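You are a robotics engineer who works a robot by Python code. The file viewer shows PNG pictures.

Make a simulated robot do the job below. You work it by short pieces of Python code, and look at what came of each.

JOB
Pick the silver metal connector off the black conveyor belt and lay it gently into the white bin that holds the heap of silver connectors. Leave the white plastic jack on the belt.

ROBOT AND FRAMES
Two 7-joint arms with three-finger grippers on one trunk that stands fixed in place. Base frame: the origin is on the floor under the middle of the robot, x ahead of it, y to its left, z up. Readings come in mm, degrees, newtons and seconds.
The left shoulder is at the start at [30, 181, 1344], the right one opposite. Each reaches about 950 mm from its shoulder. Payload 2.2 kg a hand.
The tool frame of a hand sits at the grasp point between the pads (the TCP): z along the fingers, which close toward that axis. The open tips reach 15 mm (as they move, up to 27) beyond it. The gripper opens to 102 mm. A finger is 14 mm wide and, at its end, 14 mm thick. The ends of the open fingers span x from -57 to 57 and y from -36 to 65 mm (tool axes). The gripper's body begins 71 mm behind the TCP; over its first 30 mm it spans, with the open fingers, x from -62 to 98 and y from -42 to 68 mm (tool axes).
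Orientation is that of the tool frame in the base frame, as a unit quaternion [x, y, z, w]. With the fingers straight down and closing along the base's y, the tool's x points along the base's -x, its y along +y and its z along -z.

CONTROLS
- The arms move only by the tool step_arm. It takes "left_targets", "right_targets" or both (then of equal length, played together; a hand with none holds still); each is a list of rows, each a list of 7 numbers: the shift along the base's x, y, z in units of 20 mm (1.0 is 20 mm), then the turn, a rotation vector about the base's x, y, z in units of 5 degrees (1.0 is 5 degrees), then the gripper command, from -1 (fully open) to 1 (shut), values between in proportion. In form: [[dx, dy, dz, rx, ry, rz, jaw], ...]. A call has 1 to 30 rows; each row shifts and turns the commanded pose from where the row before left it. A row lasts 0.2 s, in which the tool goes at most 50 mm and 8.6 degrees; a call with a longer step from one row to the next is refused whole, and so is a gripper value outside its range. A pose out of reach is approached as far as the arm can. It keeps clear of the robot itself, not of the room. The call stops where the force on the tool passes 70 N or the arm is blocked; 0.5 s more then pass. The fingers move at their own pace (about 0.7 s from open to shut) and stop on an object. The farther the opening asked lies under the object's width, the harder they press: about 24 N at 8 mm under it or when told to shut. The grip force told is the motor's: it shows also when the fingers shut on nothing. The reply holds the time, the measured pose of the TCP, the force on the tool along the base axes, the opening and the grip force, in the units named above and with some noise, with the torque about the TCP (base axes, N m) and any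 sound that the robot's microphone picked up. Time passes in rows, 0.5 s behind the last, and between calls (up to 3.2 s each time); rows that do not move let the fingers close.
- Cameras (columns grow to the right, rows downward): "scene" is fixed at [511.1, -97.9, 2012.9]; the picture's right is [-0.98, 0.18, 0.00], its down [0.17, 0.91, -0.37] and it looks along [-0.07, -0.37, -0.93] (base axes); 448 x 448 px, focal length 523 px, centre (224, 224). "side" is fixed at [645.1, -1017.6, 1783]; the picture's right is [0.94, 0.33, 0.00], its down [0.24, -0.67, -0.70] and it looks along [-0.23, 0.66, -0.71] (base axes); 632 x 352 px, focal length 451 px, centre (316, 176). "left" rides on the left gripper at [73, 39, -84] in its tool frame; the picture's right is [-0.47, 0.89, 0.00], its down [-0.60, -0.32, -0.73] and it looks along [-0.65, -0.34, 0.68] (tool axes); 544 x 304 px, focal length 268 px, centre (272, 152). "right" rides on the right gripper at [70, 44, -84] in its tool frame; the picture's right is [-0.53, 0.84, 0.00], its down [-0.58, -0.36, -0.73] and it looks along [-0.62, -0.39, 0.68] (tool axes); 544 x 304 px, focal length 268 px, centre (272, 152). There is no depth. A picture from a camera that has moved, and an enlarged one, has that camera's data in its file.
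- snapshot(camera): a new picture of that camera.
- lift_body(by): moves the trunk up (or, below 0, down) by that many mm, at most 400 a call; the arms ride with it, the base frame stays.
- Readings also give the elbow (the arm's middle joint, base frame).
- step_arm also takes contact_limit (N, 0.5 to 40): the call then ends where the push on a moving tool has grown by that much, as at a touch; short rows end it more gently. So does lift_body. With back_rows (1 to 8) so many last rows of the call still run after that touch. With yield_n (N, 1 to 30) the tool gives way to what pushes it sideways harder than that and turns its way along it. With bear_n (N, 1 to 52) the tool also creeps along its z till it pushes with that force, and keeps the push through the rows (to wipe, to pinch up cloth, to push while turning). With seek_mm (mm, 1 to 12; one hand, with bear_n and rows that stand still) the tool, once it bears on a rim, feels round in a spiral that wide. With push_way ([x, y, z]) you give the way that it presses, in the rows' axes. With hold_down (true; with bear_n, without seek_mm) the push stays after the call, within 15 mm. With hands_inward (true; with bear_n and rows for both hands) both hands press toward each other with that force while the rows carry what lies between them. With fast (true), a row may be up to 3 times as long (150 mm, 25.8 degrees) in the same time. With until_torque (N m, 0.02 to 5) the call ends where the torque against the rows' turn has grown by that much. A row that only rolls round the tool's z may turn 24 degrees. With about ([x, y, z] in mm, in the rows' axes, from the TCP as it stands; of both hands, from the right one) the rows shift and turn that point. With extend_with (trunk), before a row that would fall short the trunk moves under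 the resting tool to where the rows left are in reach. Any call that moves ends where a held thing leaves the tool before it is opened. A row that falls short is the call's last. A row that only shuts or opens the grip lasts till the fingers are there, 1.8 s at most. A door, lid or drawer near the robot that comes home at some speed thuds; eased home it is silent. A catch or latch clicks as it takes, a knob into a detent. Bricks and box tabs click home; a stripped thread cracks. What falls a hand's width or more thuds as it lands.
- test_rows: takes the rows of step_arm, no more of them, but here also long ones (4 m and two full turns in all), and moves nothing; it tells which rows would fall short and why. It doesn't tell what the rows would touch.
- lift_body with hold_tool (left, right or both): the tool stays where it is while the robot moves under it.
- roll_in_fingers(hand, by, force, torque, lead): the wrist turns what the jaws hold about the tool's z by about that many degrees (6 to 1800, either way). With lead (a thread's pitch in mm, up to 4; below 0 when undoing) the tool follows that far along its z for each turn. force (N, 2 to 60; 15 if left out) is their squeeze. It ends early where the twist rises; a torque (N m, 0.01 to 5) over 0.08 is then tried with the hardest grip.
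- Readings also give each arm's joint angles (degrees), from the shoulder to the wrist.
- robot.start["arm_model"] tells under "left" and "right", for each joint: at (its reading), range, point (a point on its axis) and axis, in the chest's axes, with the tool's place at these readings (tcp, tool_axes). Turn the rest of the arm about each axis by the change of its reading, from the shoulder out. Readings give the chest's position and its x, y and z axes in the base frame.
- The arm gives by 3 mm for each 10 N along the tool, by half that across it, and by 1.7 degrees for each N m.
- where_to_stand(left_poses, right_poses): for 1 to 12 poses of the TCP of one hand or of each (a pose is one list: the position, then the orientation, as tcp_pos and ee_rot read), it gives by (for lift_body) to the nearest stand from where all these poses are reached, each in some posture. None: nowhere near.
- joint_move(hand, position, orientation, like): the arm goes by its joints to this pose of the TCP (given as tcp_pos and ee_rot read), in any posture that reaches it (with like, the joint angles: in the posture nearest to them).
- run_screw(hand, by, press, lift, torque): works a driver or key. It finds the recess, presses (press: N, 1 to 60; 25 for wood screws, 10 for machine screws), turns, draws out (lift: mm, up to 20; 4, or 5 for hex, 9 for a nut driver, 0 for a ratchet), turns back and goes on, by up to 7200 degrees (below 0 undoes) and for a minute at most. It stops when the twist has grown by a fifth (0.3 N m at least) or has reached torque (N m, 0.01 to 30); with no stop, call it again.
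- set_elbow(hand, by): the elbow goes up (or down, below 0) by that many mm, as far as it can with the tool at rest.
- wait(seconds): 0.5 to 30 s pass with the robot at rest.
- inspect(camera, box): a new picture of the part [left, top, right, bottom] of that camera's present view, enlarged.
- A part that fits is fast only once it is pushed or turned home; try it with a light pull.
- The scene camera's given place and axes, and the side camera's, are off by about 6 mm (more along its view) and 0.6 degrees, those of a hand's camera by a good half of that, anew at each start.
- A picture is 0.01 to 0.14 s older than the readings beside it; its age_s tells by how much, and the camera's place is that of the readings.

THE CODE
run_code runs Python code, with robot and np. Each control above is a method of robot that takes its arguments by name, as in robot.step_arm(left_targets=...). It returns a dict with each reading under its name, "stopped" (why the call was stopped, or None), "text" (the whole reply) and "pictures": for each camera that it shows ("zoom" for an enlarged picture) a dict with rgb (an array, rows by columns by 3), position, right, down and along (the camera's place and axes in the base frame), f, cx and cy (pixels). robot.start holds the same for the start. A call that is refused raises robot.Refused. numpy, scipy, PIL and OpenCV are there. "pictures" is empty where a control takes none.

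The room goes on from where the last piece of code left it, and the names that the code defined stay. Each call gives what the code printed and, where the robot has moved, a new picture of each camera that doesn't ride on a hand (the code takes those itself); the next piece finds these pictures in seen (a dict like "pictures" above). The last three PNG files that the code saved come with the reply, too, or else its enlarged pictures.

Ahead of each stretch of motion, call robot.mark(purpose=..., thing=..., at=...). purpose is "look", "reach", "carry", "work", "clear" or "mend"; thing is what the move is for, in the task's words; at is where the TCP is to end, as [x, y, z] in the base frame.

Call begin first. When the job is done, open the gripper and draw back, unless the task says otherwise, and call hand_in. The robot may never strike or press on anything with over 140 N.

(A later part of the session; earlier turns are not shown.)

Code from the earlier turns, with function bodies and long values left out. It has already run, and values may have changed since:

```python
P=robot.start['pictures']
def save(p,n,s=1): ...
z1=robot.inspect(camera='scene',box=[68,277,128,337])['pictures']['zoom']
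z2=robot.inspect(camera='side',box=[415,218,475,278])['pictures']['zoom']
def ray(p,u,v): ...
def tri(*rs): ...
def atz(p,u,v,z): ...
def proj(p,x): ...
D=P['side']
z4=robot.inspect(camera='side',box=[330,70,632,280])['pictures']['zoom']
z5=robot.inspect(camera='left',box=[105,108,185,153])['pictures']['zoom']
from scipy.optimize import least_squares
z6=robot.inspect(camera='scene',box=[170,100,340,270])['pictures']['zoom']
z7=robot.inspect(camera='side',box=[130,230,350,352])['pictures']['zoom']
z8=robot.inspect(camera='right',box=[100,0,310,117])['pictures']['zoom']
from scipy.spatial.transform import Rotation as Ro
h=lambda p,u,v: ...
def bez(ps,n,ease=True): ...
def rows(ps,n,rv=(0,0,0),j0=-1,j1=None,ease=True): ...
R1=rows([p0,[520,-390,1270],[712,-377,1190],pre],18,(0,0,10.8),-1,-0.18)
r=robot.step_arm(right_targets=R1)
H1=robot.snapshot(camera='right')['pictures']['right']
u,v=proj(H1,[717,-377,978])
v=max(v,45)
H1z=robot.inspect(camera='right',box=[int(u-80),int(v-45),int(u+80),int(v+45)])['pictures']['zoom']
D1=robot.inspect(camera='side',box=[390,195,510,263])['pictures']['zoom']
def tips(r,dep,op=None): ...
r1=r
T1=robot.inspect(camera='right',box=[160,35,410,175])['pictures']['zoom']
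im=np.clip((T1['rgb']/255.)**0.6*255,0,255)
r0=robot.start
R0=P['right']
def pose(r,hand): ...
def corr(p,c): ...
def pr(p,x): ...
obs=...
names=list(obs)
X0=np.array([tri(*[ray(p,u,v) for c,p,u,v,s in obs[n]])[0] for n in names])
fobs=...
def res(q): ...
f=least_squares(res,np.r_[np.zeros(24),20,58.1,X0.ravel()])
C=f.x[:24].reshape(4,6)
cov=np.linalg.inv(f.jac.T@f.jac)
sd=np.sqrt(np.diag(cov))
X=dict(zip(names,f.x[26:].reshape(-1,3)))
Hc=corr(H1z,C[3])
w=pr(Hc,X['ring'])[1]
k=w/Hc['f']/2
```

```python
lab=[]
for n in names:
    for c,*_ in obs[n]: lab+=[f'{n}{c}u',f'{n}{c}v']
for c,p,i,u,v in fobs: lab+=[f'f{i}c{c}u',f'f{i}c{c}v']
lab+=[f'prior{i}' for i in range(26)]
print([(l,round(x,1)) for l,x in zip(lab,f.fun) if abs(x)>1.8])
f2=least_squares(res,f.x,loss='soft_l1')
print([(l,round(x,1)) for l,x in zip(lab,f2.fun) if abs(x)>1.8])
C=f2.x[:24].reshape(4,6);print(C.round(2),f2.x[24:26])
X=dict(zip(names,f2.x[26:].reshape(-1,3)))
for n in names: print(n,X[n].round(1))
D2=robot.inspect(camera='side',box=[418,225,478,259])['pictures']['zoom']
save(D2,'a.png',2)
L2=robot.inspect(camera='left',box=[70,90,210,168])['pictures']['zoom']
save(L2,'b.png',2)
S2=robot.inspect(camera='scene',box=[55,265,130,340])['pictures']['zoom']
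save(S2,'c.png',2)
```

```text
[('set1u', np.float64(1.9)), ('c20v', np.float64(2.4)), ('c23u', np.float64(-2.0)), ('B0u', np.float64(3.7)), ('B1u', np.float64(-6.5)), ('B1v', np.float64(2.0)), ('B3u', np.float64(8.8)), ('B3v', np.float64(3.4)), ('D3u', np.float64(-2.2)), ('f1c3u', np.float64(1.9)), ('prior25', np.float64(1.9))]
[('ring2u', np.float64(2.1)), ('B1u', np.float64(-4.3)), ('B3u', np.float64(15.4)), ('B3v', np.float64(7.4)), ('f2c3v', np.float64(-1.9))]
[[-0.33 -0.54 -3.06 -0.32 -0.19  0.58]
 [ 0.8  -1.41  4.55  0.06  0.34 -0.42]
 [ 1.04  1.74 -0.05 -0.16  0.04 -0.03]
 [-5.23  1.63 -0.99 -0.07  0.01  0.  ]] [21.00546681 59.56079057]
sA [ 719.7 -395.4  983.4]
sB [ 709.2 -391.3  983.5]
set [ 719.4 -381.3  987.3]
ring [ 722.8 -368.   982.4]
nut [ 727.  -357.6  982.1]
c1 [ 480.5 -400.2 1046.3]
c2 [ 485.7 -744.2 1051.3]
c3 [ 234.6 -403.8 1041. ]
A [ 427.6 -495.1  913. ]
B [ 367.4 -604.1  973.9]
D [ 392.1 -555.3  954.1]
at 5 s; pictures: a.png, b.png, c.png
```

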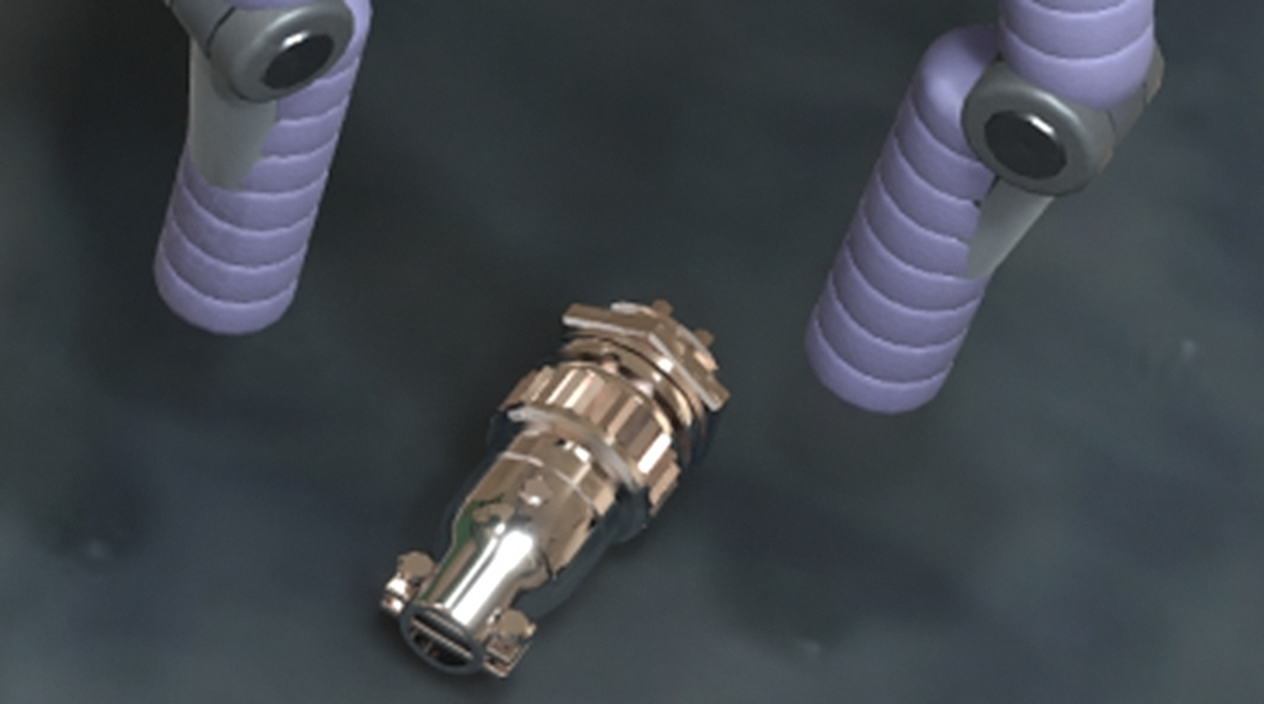

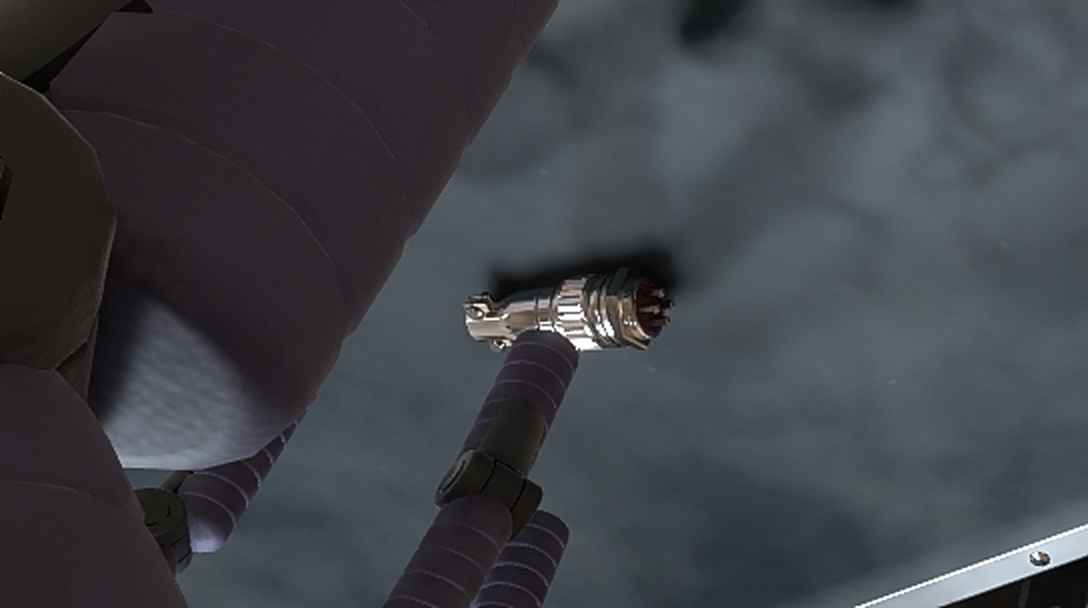

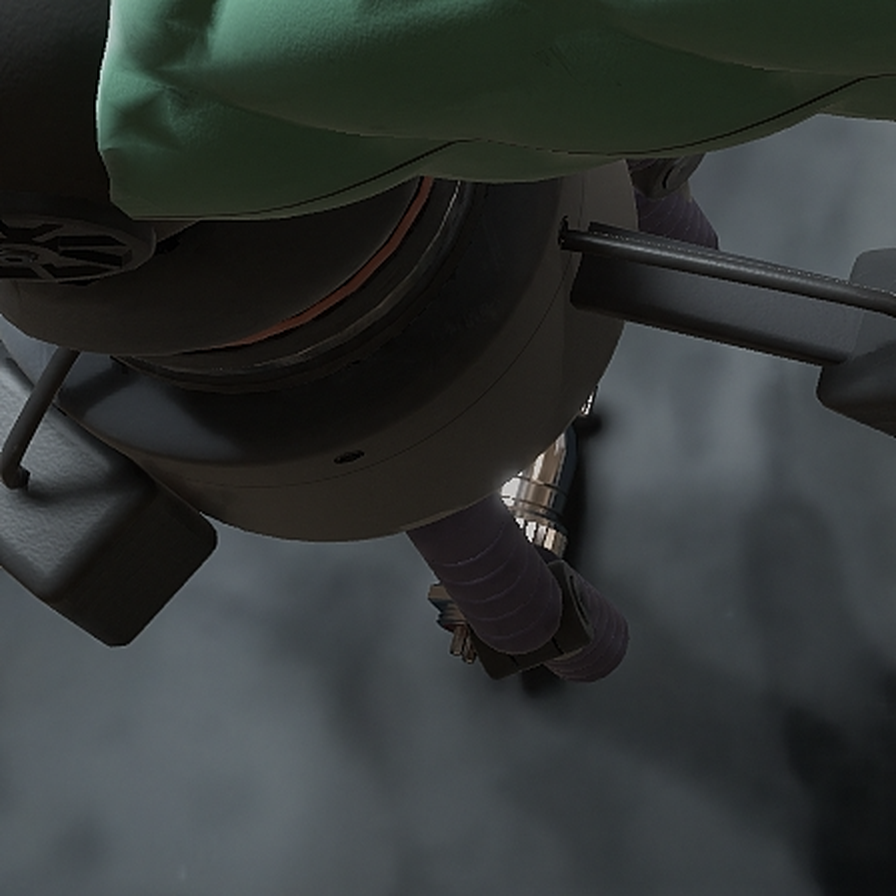

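```python
obs.pop('B')
obs['sA'][1]=(1,D2,516/2,624/2,.4);obs['sB'][1]=(1,D2,415/2,564/2,.4);obs['set'][1]=(1,D2,536/2,489/2,.5)
obs['ring'][1]=(1,D2,587/2,455/2,.8);obs['nut'][1]=(1,D2,635/2,385/2,1.5)
names=list(obs)
X0=np.array([X[n] for n in names])
fobs=[(3,T1,0,224/2,160/2),(3,T1,1,840/2,141/2),(3,T1,2,532/2,520/2),(1,D2,0,225/2,272/2),(1,D1,1,278.5,124),(1,D2,2,879/2,350/2),(2,L2,1,543/2,361/2),(0,S2,1,590/2,645/2)]
f2=least_squares(res,np.r_[f2.x[:26],X0.ravel()],loss='soft_l1')
C=f2.x[:24].reshape(4,6);print(C.round(2),f2.x[24:26],np.abs(f2.fun).max())
X=dict(zip(names,f2.x[26:].reshape(-1,3)))
for n in names: print(n,X[n].round(1))
# finger end silhouettes, open vs now
def depth_from(p,r,i,vtop):
    pc=corr(p,C[3]);Rm=pose(r,'right')[1]
    def top(d):
        c=tips(r,d,r['right_opening']+1)[i]
        return min(pr(pc,c+Rm@np.array([rad*np.cos(a),rad*np.sin(a),dz]))[0][1] for a in np.linspace(0,6.28,40) for rad,dz in [(7,-4),(6,-1.5),(4,0)])
    return least_squares(lambda d:top(d[0])-vtop,[20.]).x[0]
print('open',[depth_from(R0,r0,i,v/2) for i,v in enumerate([98,75,365])])
print('now',[depth_from(T1,r1,i,v/2) for i,v in enumerate([101,75,480])])
```

```text
[[-2.15 -3.05 -0.5  -0.4  -0.17  0.32]
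 [ 1.26 -2.41  7.95  0.02  0.37 -0.36]
 [ 1.29  0.03  0.03 -0.34 -0.03 -0.14]
 [-5.05  2.2  -2.01 -0.12 -0.06  0.02]] [20.75962107 59.84900681] 2.9869335695254158
sA [ 719.5 -395.2  984.7]
sB [ 708.8 -391.1  984.9]
set [ 718.8 -381.   989.2]
ring [ 723.4 -368.4  981.7]
nut [ 727.  -357.7  982.6]
c1 [ 481.  -400.6 1047.7]
c2 [ 487.5 -746.9 1049.2]
c3 [ 236.8 -405.2 1044.3]
A [ 428.1 -495.3  914.9]
D [ 392.8 -555.3  956.1]
open [np.float64(18.939658169572922), np.float64(20.433915317790564), np.float64(13.926112006084203)]
now [np.float64(24.75410555154971), np.float64(25.279733768533564), np.float64(23.343917066483655)]
at 5 s; pictures: none, as the robot has not moved
```

```python
print(T1['position'],H1['position'],robot.snapshot(camera='right')['pictures']['right']['position'])
p=np.array(r1['right_tcp_pos']);g=np.array([715,-373.6,1002.])
robot.mark(purpose='reach',thing='silver metal connector',at=g.tolist())
r=r2=robot.step_arm(right_targets=rows([p,[g[0],g[1],1030],g],7,(0,0,2.5),-0.18))
print({k:v for k,v in r.items() if k.startswith('right') or k=='stopped'})
H2=robot.inspect(camera='right',box=[160,50,410,190])['pictures']['zoom'];save(H2,'a.png',2)
D3=robot.inspect(camera='side',box=[395,220,495,276])['pictures']['zoom'];save(D3,'b.png',2)
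L3=robot.inspect(camera='left',box=[70,90,210,168])['pictures']['zoom'];save(L3,'c.png',2)
for n in ('sA','sB','set','ring','nut'): print(n,(2*pr(corr(H2,C[3]),X[n])[0]).round())
```

```text
[ 633.8 -344.2 1136.6] [ 633.8 -344.2 1136.6] [ 633.8 -344.2 1136.6]
{'stopped': None, 'right_tcp_pos': [717.8, -374.0, 1002.0], 'right_ee_rot': [-0.118, 0.993, 0.0, -0.001], 'right_wrist_force': [-0.3, 0.8, -0.8], 'right_torque': [0.0, 0.03, -0.01], 'right_opening': 58.1, 'right_grasp_force': 0.0, 'right_joint angles': [17.7, 78.9, 2.8, 24.9, -20.5, 68.3, -24.3], 'right_elbow': [389.2, -296.6, 1330.6], "right joints allow a turn about the tool's z of": [200.0, -140.0]}
sA [365. 321.]
sB [360. 244.]
set [476. 312.]
ring [591. 272.]
nut [687. 276.]
at 7 s; pictures: scene, side, a.png, b.png, c.png
```

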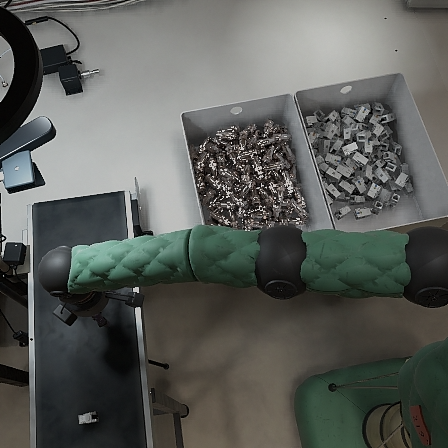

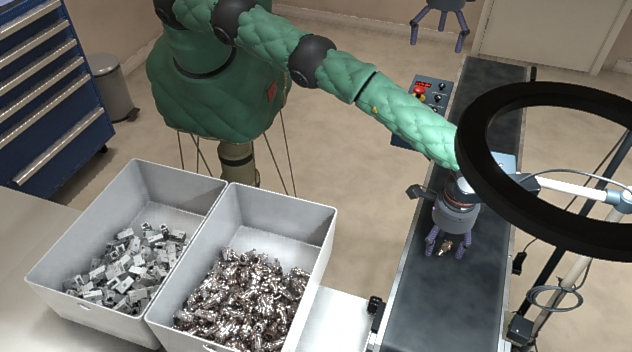

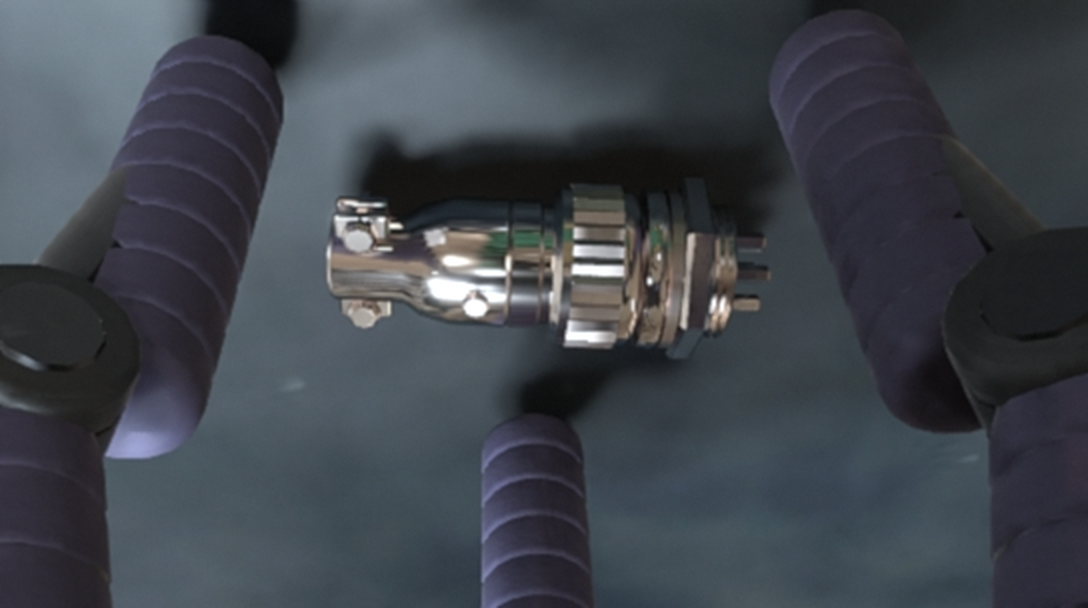

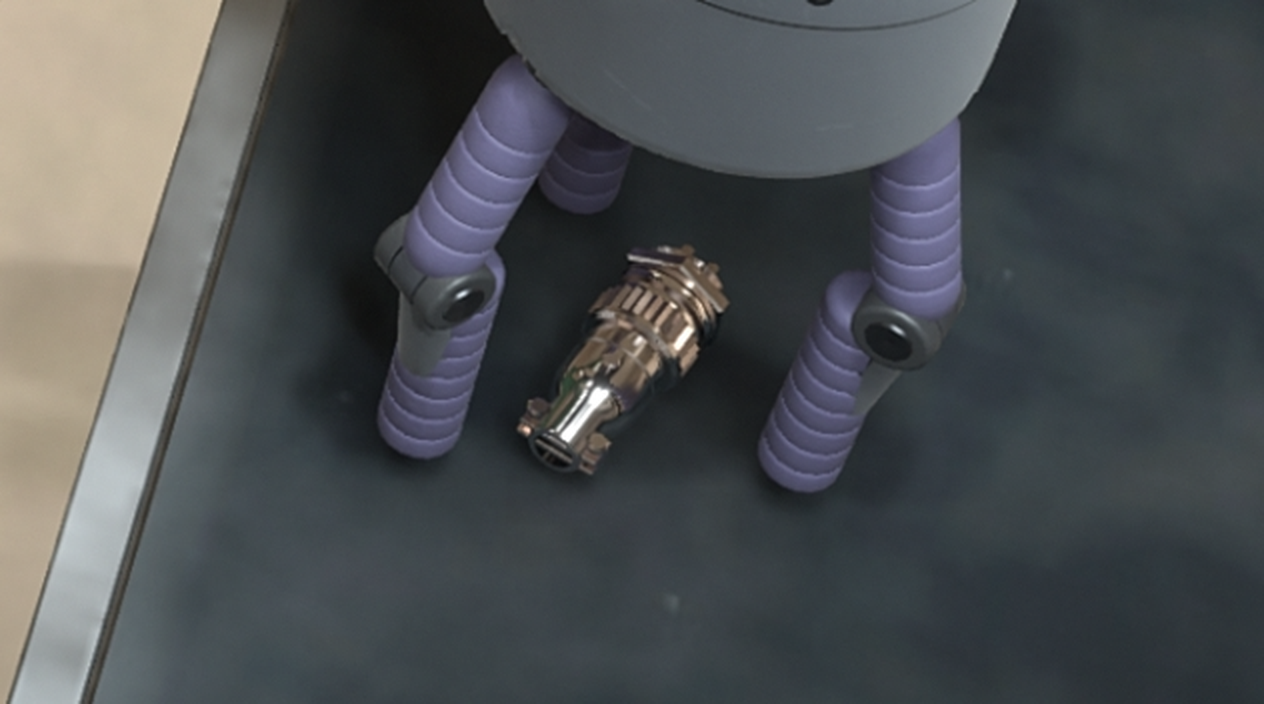

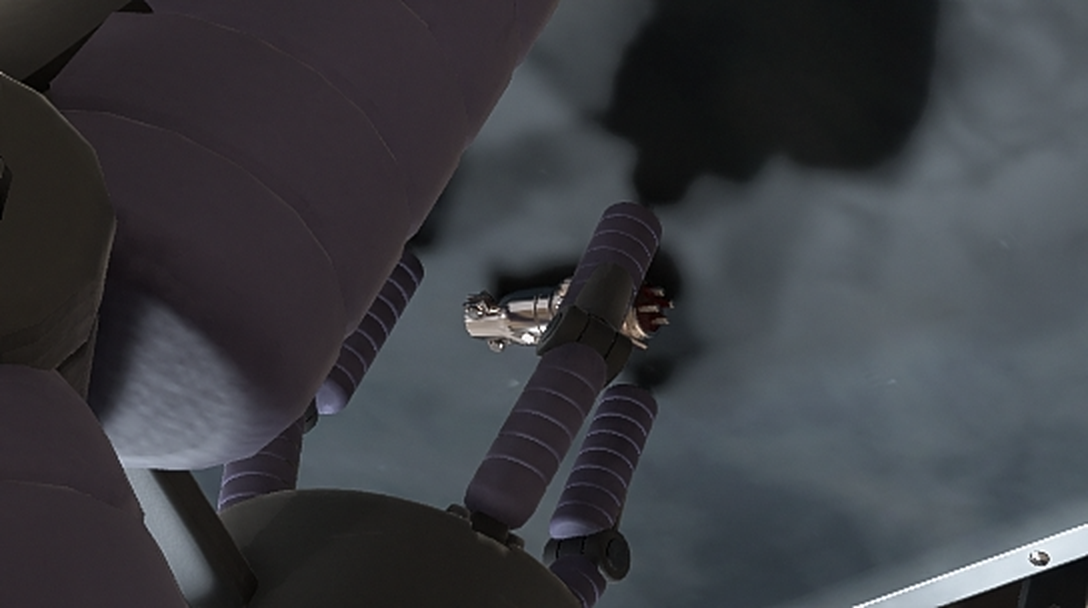

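```python
robot.mark(purpose='reach',thing='silver metal connector',at=[716,-374,1000.5])
r=r3=robot.step_arm(right_targets=[[-.05,.005,-.04,0,0,0,0.05],[-.05,.005,-.035,0,0,0,0.25],[0,0,0,0,0,0,0.42],[0,0,0,0,0,0,0.75],[0,0,0,0,0,0,0.75]])
def show(r): print({k:v for k,v in r.items() if not k.startswith(('left','text','pict','chest','trunk'))})
show(r)
H3=robot.inspect(camera='right',box=[160,50,410,190])['pictures']['zoom'];save(H3,'a.png',2)
D4=robot.inspect(camera='side',box=[395,220,495,276])['pictures']['zoom'];save(D4,'b.png',2)
```

```text
{'stopped': None, 'time_s': 13.0, 'right_tcp_pos': [715.9, -374.8, 1000.5], 'right_ee_rot': [-0.118, 0.993, 0.002, -0.003], 'right_wrist_force': [0.6, -0.4, 1.3], 'right_mean force': [-0.19, 0.06, 1.33], 'right_torque': [0.0, 0.01, 0.01], 'right_opening': 25.6, 'right_grasp_force': 23.9, 'right_joint angles': [17.8, 78.9, 2.8, 25.0, -20.4, 68.3, -24.5], 'right_elbow': [389.2, -296.4, 1330.5], "right joints allow a turn about the tool's z of": [200.0, -140.0]}
at 14 s; pictures: scene, side, a.png, b.png
```

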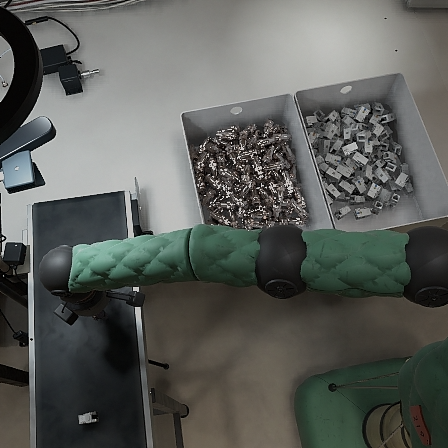

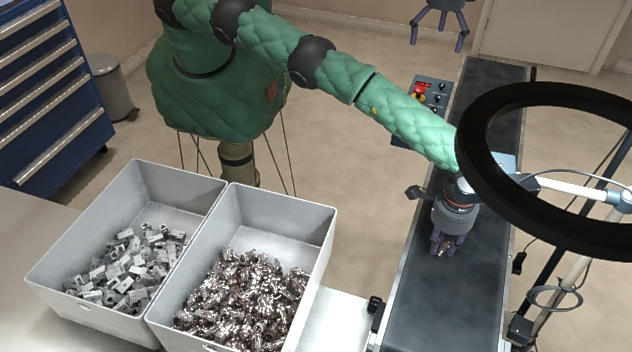

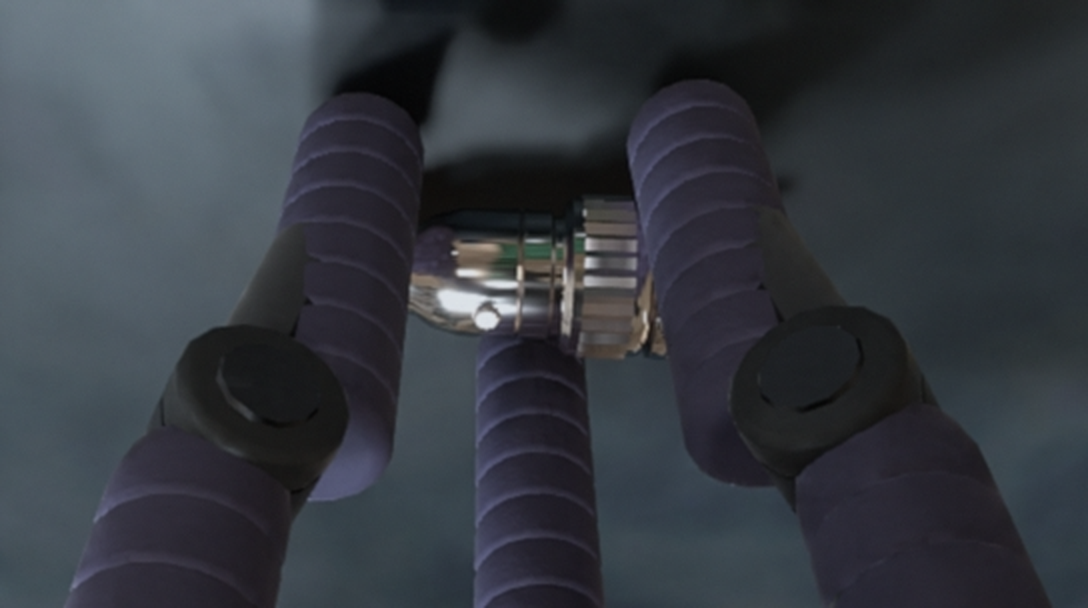

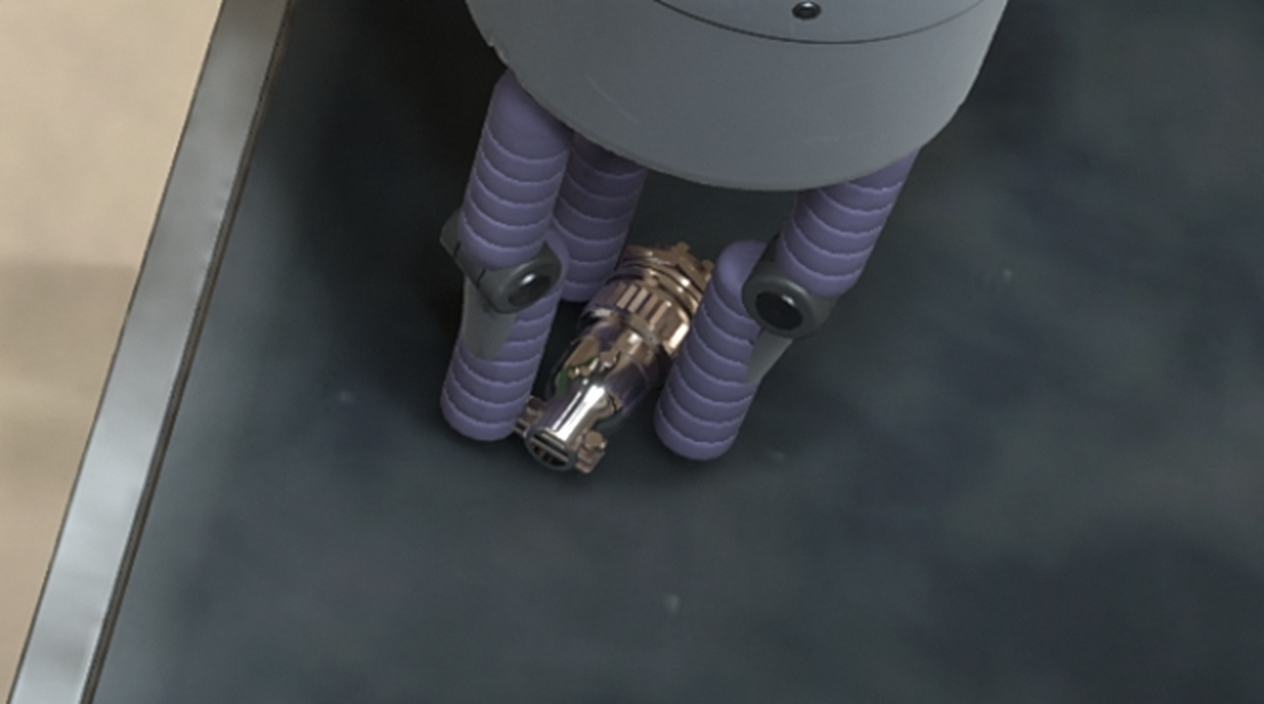

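```python
z6c=corr(z6,C[0]);z7c=corr(z7,C[1])
for u,v in [(535,742),(595,722),(460,742),(350,715),(720,640),(245,735)]: print((u,v),atz(z6c,u/2,v/2,915))
for u,v in [(740,0),(1100,105)]: print('foot',atz(z7c,u/2,v/2,904))
S5=corr(robot.inspect(camera='scene',box=[190,120,310,240])['pictures']['zoom'],C[0])
D5=corr(robot.inspect(camera='side',box=[160,245,330,340])['pictures']['zoom'],C[1])
save({'rgb':np.clip((S5['rgb']/255.)**0.75*255,0,255)},'a.png',2.5);save(D5,'b.png',2)
```

```text
(535, 742) [ 339.5 -468.5  915. ]
(595, 722) [ 312.5 -472.5  915. ]
(460, 742) [ 370.6 -474.6  915. ]
(350, 715) [ 414.  -495.4  915. ]
(720, 640) [ 251.2 -498.8  915. ]
(245, 735) [ 459.5 -495.   915. ]
foot [ 292.3 -408.4  904. ]
foot [ 454.2 -408.1  904. ]
at 16 s; pictures: a.png, b.png
```

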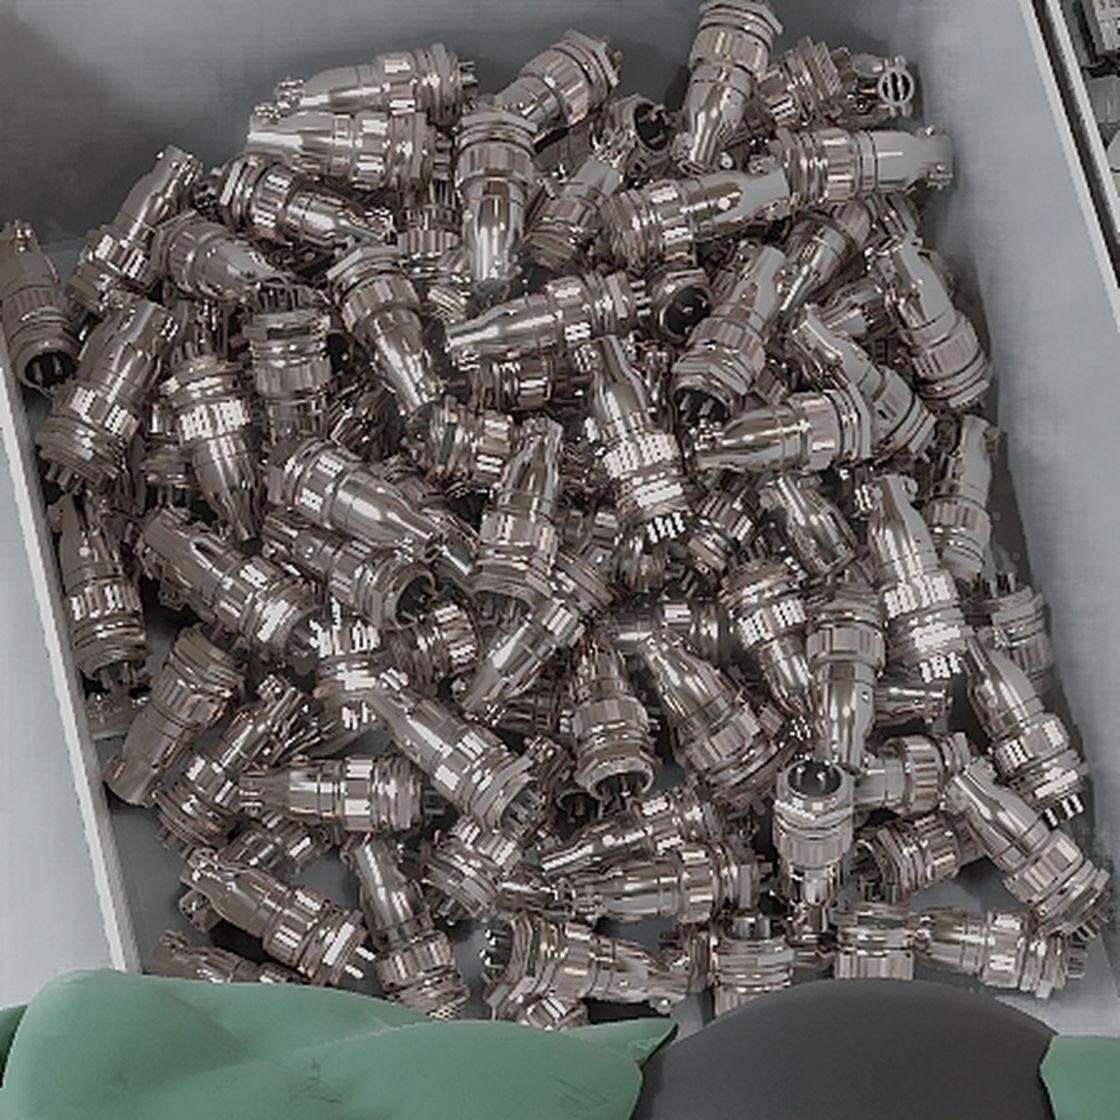

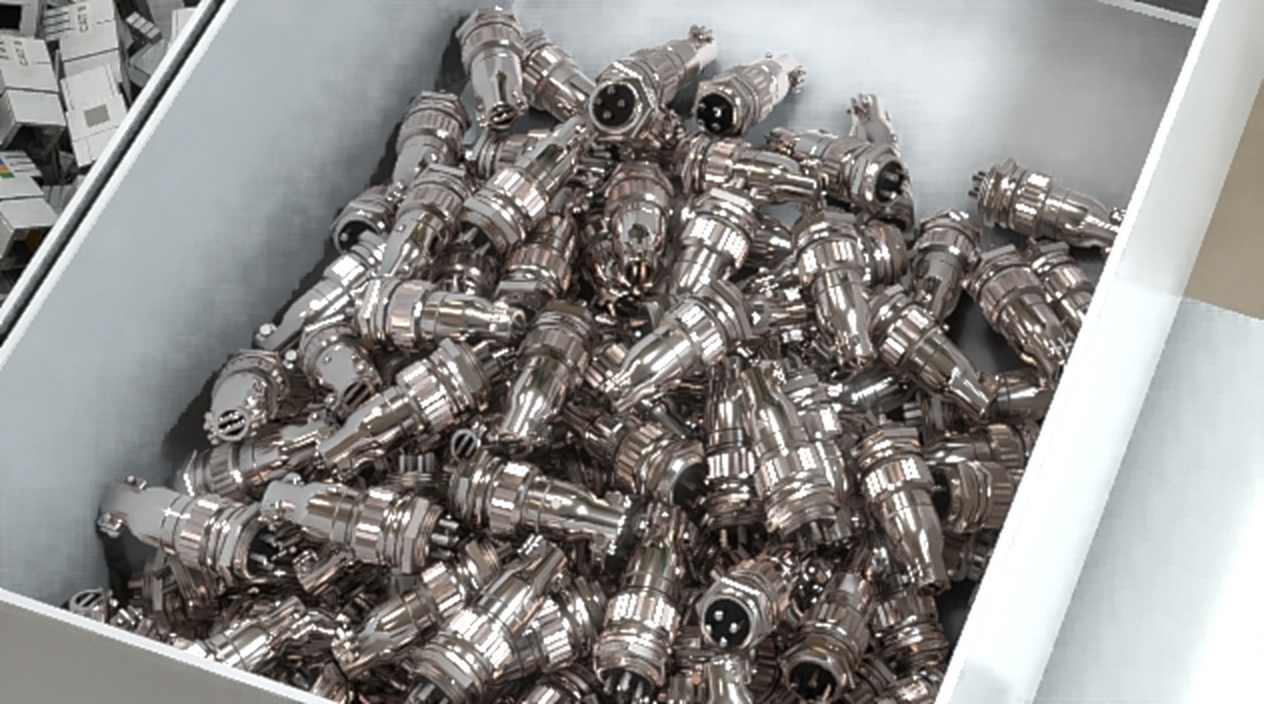

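```python
s5=lambda u,v:ray(S5,u/2.5,v/2.5)
pairs={'B':((517,537),(703,330),(545,425),(618,392)),'F':((640,455),(555,352),(603,345),(510,440)),
'E':((822,430),(412,312),(700,455),(520,320)),'G':((728,348),(428,388),(770,255),(325,455)),
'I':((570,312),(513,497),(452,345),(620,530)),'J':((385,305),(795,475),(425,408),(755,372)),
'D':((470,760),(832,262),(380,685),(855,358)),'K':((720,735),(637,200),(645,635),(637,275)),
'M':((610,730),(722,232),(595,645),(680,295)),'N':((700,880),(715,168),(570,895),(820,188)),
'O':((555,955),(850,172),(690,985),(775,140)),'Q':((415,955),(945,252),(365,845),(925,315)),
'T':((300,930),(1008,290),(195,870),(1060,365)),'U':((265,600),(908,335),(150,535),(985,405)),
'V':((845,640),(508,205),(835,760),(580,125))}
for n,(a,b,c,d) in pairs.items(): print(n,tri(s5(*a),h(D5,*b)),tri(s5(*c),h(D5,*d)))
for n,a,b in [('w1 tail',(457,732),(870,105)),('w2 tail',(533,735),(793,70)),('w2 ring',(530,668),(745,98)),('w3 tail',(595,715),(703,40)),('w3 ring',(598,650),(648,85)),('A pins',(356,714),(978,183))]:
    print(n,tri(h(z6c,*a),h(D5,*b)))
t0=np.array(r0['right_tcp_pos'])
for zt in (115,125):
    print('box top',zt,[(atz(z6c,u/2,v/2,t0[2]+zt)-t0).round()[:2].tolist() for u,v in [(572,88),(523,128),(603,205),(658,162)]])
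for zt in (75,85):
    print('box bot',zt,[(atz(z6c,u/2,v/2,t0[2]+zt)-t0).round()[:2].tolist() for u,v in [(512,205),(590,280),(645,238)]])
save(robot.inspect(camera='side',box=[385,165,505,233])['pictures']['zoom'],'a.png',2)
save(robot.inspect(camera='scene',box=[40,240,160,360])['pictures']['zoom'],'b.png',2)
save(robot.snapshot(camera='left')['pictures']['left'],'c.png',2)
```

```text
B (array([ 375.5, -601.7,  979.7]), [2.2, 2.2]) (array([ 363.3, -627.8,  983.1]), [2.1, 2.1])
F (array([ 340.8, -619.4,  976.3]), [1.1, 1.1]) (array([ 343.3, -648.4,  979.9]), [0.6, 0.6])
E (array([ 296.4, -619.4,  972.2]), [1.7, 1.7]) (array([ 327.8, -615.1,  979. ]), [1.8, 1.8])
G (array([ 314.7, -641.9,  979.4]), [1.4, 1.4]) (array([ 297.9, -666.8,  976. ]), [0.8, 0.8])
I (array([ 349.2, -660.8,  975.6]), [1.3, 1.3]) (array([ 378.6, -658.8,  973.1]), [1.3, 1.3])
J (array([ 411.1, -648.1, 1011. ]), [15.7, 15.7]) (array([ 398.1, -623.3, 1008.4]), [6.8, 6.8])
D (array([ 394.1, -557.8,  956.5]), [1.0, 1.0]) (array([ 411.2, -582.2,  953.8]), [1.1, 1.1])
K (array([ 332.7, -555.1,  951.7]), [0.0, 0.0]) (array([ 345.9, -581.1,  958.6]), [0.1, 0.1])
M (array([ 360.2, -559.1,  956.1]), [1.4, 1.4]) (array([ 358.5, -581.7,  956.3]), [0.7, 0.7])
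N (array([ 342.6, -526.9,  932.7]), [0.0, 0.0]) (array([ 375.7, -526.3,  938.9]), [0.9, 0.9])
O (array([ 380.7, -514.6,  932.6]), [0.0, 0.0]) (array([ 350.1, -505. ,  920.9]), [1.1, 1.1])
Q (array([ 413.6, -524.7,  922.3]), [1.1, 1.1]) (array([ 419.7, -551.4,  932.2]), [0.0, 0.0])
T (array([ 438.7, -534. ,  929.1]), [0.3, 0.3]) (array([ 461.4, -553. ,  931.5]), [0.3, 0.3])
U (array([ 434.9, -591.3,  993.1]), [1.0, 1.0]) (array([ 461. , -608.2, 1001.4]), [1.5, 1.5])
V (array([ 299.5, -571.6,  956.2]), [0.9, 0.9]) (array([ 308.4, -541. ,  957.7]), [0.1, 0.1])
w1 tail (array([ 371.1, -479.4,  914.2]), [0.2, 0.2])
w2 tail (array([ 340.5, -473. ,  910. ]), [1.7, 1.7])
w2 ring (array([ 337.1, -497.3,  926.2]), [1.2, 1.2])
w3 tail (array([ 312.4, -475.3,  915.2]), [0.6, 0.6])
w3 ring (array([ 306.2, -501.1,  923. ]), [1.0, 1.0])
A pins (array([ 412.3, -495.1,  915.2]), [0.9, 0.9])
box top 115 [[48.0, 9.0], [62.0, 18.0], [48.0, 43.0], [32.0, 33.0]]
box top 125 [[50.0, 15.0], [64.0, 24.0], [51.0, 48.0], [35.0, 39.0]]
box bot 75 [[62.0, 16.0], [47.0, 41.0], [30.0, 32.0]]
box bot 85 [[64.0, 21.0], [49.0, 46.0], [33.0, 37.0]]
at 19 s; pictures: a.png, b.png, c.png
```

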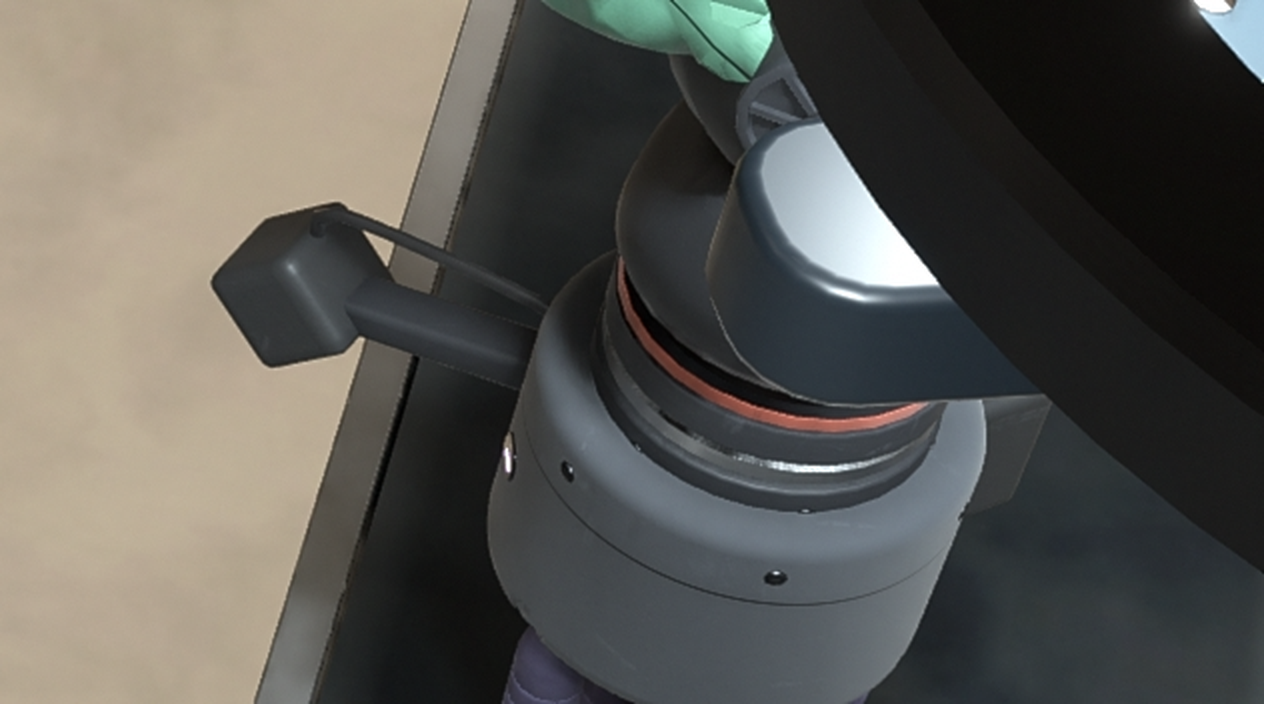

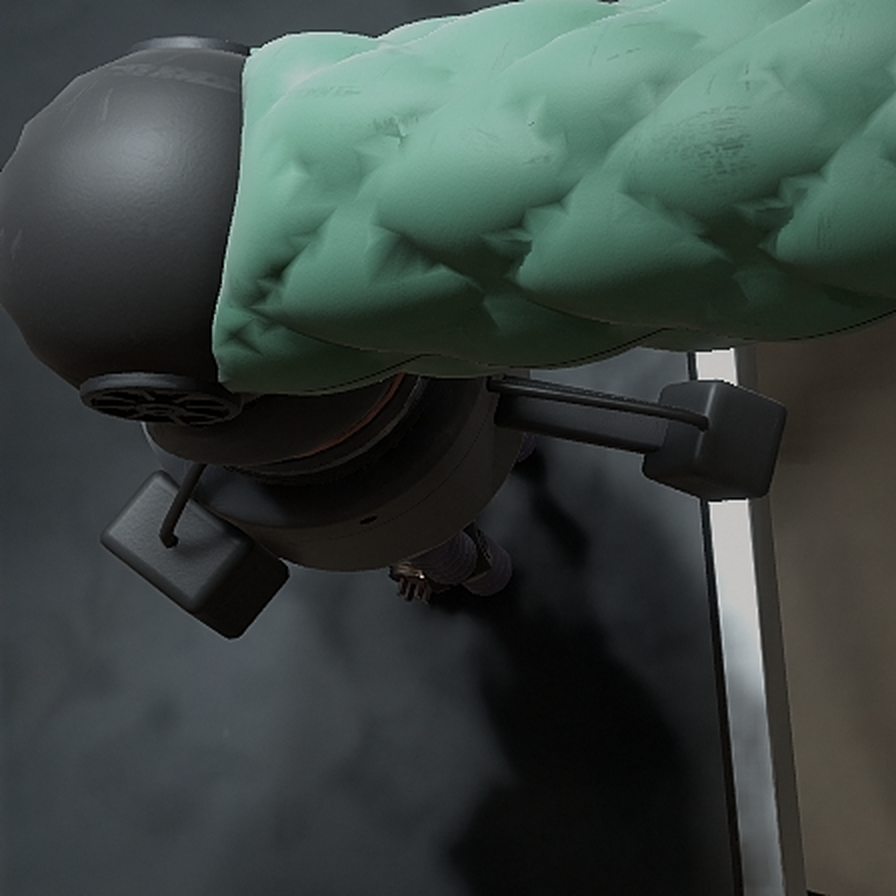

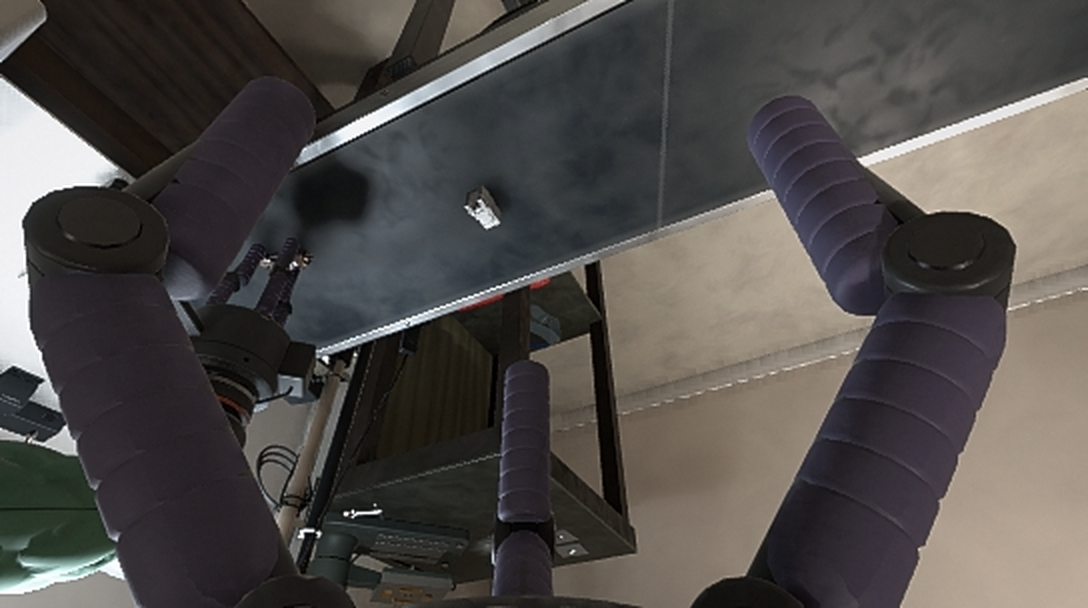

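```python
def handpts(op):
    o=[]
    rr=op/2+7
    for a in np.radians([-30,90,210]):
        e=np.array([np.cos(a),np.sin(a),0])
        for z in (20,10,0,-10): o.append([*(rr*e+[0,0,z]),7])
        o.append([*((rr+10)*e+[0,0,-12]),10]);o.append([*((rr+8)*e+[0,0,-40]),8])
    for a in np.linspace(0,6.28,24):
        for z in (-74,-95,-120,-160,-200,-228): o.append([40*np.cos(a),40*np.sin(a),z,3])
    for z in (-75,-100,-120): o+=[[-62,20,z,2],[-47,45,z,2]]
    o.append([81,51,-96,20])
    for s in (-18,0,22): o.append([-5.1-0.5*s,-3+0.866*s,20.5,10])
    return np.array(o)
def wall_clear(p,Rm,op):
    hp=handpts(op);w=p+hp[:,:3]@Rm.T
    def box(lo,hi): return np.linalg.norm(np.maximum(np.maximum(lo-w,w-hi),0),axis=1)-hp[:,3]
    return [round(box(np.array(a),np.array(b)).min()) for a,b in [([235,-407,900],[481,-400,1048]),([476,-750,900],[484,-400,1048]),([700,-600,1300],[780,-475,1360])]]
p=np.array(r3['right_tcp_pos']);Rg=Ro.from_quat(r3['right_ee_rot'])
hov=np.array([406,-461,968.])
n=23
pts,s=bez([p,[716,-375,1110],[640,-375,1130],[450,-470,1150],[385,-485,1180],[406,-475,1090],hov],n)
tl=np.clip((s-.25)/.55,0,1);tl=15*tl*tl*(3-2*tl)
R2=[[*map(float,(pts[i+1]-pts[i])/20),float((tl[i+1]-tl[i])/5),0,0,0.75] for i in range(n)]
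for q,t in zip(pts,tl): print(q.round(),round(t,1),wall_clear(q,(Ro.from_rotvec([np.radians(t),0,0])*Rg).as_matrix(),26))
Rt=(Ro.from_rotvec([np.radians(15),0,0])*Rg).as_matrix()
print(wall_clear(np.array([407,-457,935.]),Rt,38))
print(robot.test_rows(right_targets=R2+[[0,.2,-1.7,0,0,0,.75]])['text'])
```

```text
[ 716. -375. 1000.] 0.0 [143, 140, 90]
[ 716. -375. 1003.] 0.0 [143, 141, 88]
[ 716. -375. 1010.] 0.0 [146, 143, 83]
[ 714. -375. 1023.] 0.0 [149, 147, 74]
[ 711. -375. 1039.] 0.0 [154, 151, 65]
[ 702. -377. 1058.] 0.0 [157, 155, 56]
[ 687. -380. 1077.] 0.0 [158, 156, 52]
[ 665. -386. 1094.] 0.0 [156, 155, 52]
[ 638. -394. 1108.] 0.1 [141, 138, 57]
[ 608. -404. 1119.] 0.9 [117, 113, 70]
[ 576. -415. 1127.] 2.7 [95, 90, 89]
[ 542. -427. 1134.] 5.1 [79, 71, 115]
[ 508. -439. 1138.] 7.9 [70, 61, 148]
[ 475. -452. 1137.] 10.6 [66, 56, 175]
[ 442. -463. 1130.] 12.8 [64, 56, 205]
[ 418. -470. 1110.] 14.3 [51, 50, 234]
[ 408. -472. 1080.] 15.0 [34, 44, 248]
[ 405. -470. 1052.] 15.0 [29, 34, 252]
[ 405. -468. 1028.] 15.0 [26, 32, 256]
[ 405. -465. 1007.] 15.0 [23, 32, 261]
[ 406. -464.  990.] 15.0 [22, 25, 265]
[ 406. -462.  978.] 15.0 [20, 16, 269]
[ 406. -461.  970.] 15.0 [19, 12, 272]
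[ 406. -461.  968.] 15.0 [19, 12, 273]
[9, 11, 287]
every row is in reach
at 21 s; pictures: scene, side
```

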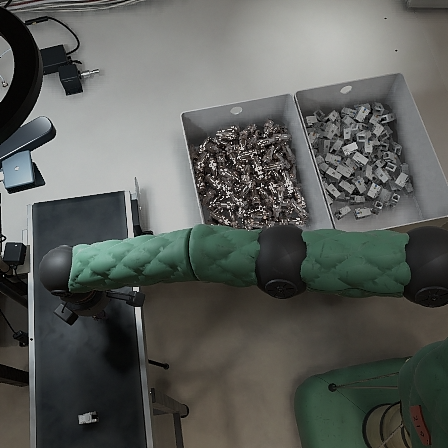

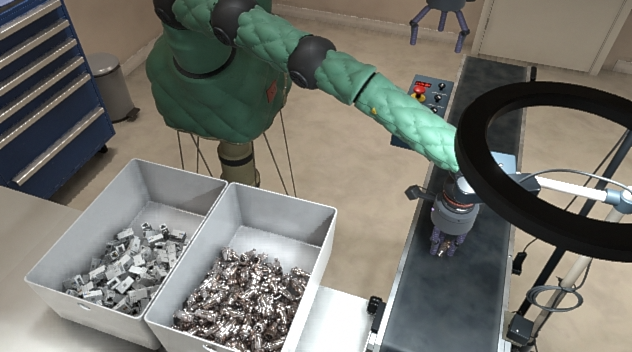

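```python
hov=np.array([405,-464,990.])
pts,s=bez([p,[716,-375,1110],[640,-375,1130],[450,-470,1145],[388,-483,1165],[405,-475,1090],hov],n)
tl=np.clip((s-.25)/.6,0,1);tl=15*tl*tl*(3-2*tl)
R2=[[*map(float,(pts[i+1]-pts[i])/20),float((tl[i+1]-tl[i])/5),0,0,0.75] for i in range(n)]
cl=np.array([wall_clear(q,(Ro.from_rotvec([np.radians(t),0,0])*Rg).as_matrix(),26) for q,t in zip(pts,tl)]).min(0);print(cl)
assert cl.min()>18
robot.mark(purpose='carry',thing='silver metal connector',at=[407,-457,935])
r=r4=robot.step_arm(right_targets=R2);show(r)
H4=corr(robot.snapshot(camera='right')['pictures']['right'],C[3]);save(H4,'a.png',2)
D6=corr(robot.inspect(camera='side',box=[205,190,365,280])['pictures']['zoom'],C[1]);save(D6,'b.png',2)
S6=corr(robot.inspect(camera='scene',box=[190,160,310,280])['pictures']['zoom'],C[0]);save(S6,'c.png',2)
```

```text
[22 25 51]
{'stopped': None, 'time_s': 27.1, 'right_tcp_pos': [403.2, -463.6, 989.0], 'right_ee_rot': [-0.115, 0.985, 0.132, 0.012], 'right_wrist_force': [-0.1, 0.2, -0.7], 'right_torque': [-0.04, 0.0, 0.01], 'right_opening': 25.6, 'right_grasp_force': 24.0, 'right_joint angles': [44.5, 26.9, 32.1, 80.1, -6.0, 37.6, -53.2], 'right_elbow': [217.8, -435.0, 1498.8], "right joints allow a turn about the tool's z of": [220.0, -120.0]}
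at 28 s; pictures: scene, side, a.png, b.png, c.png
```

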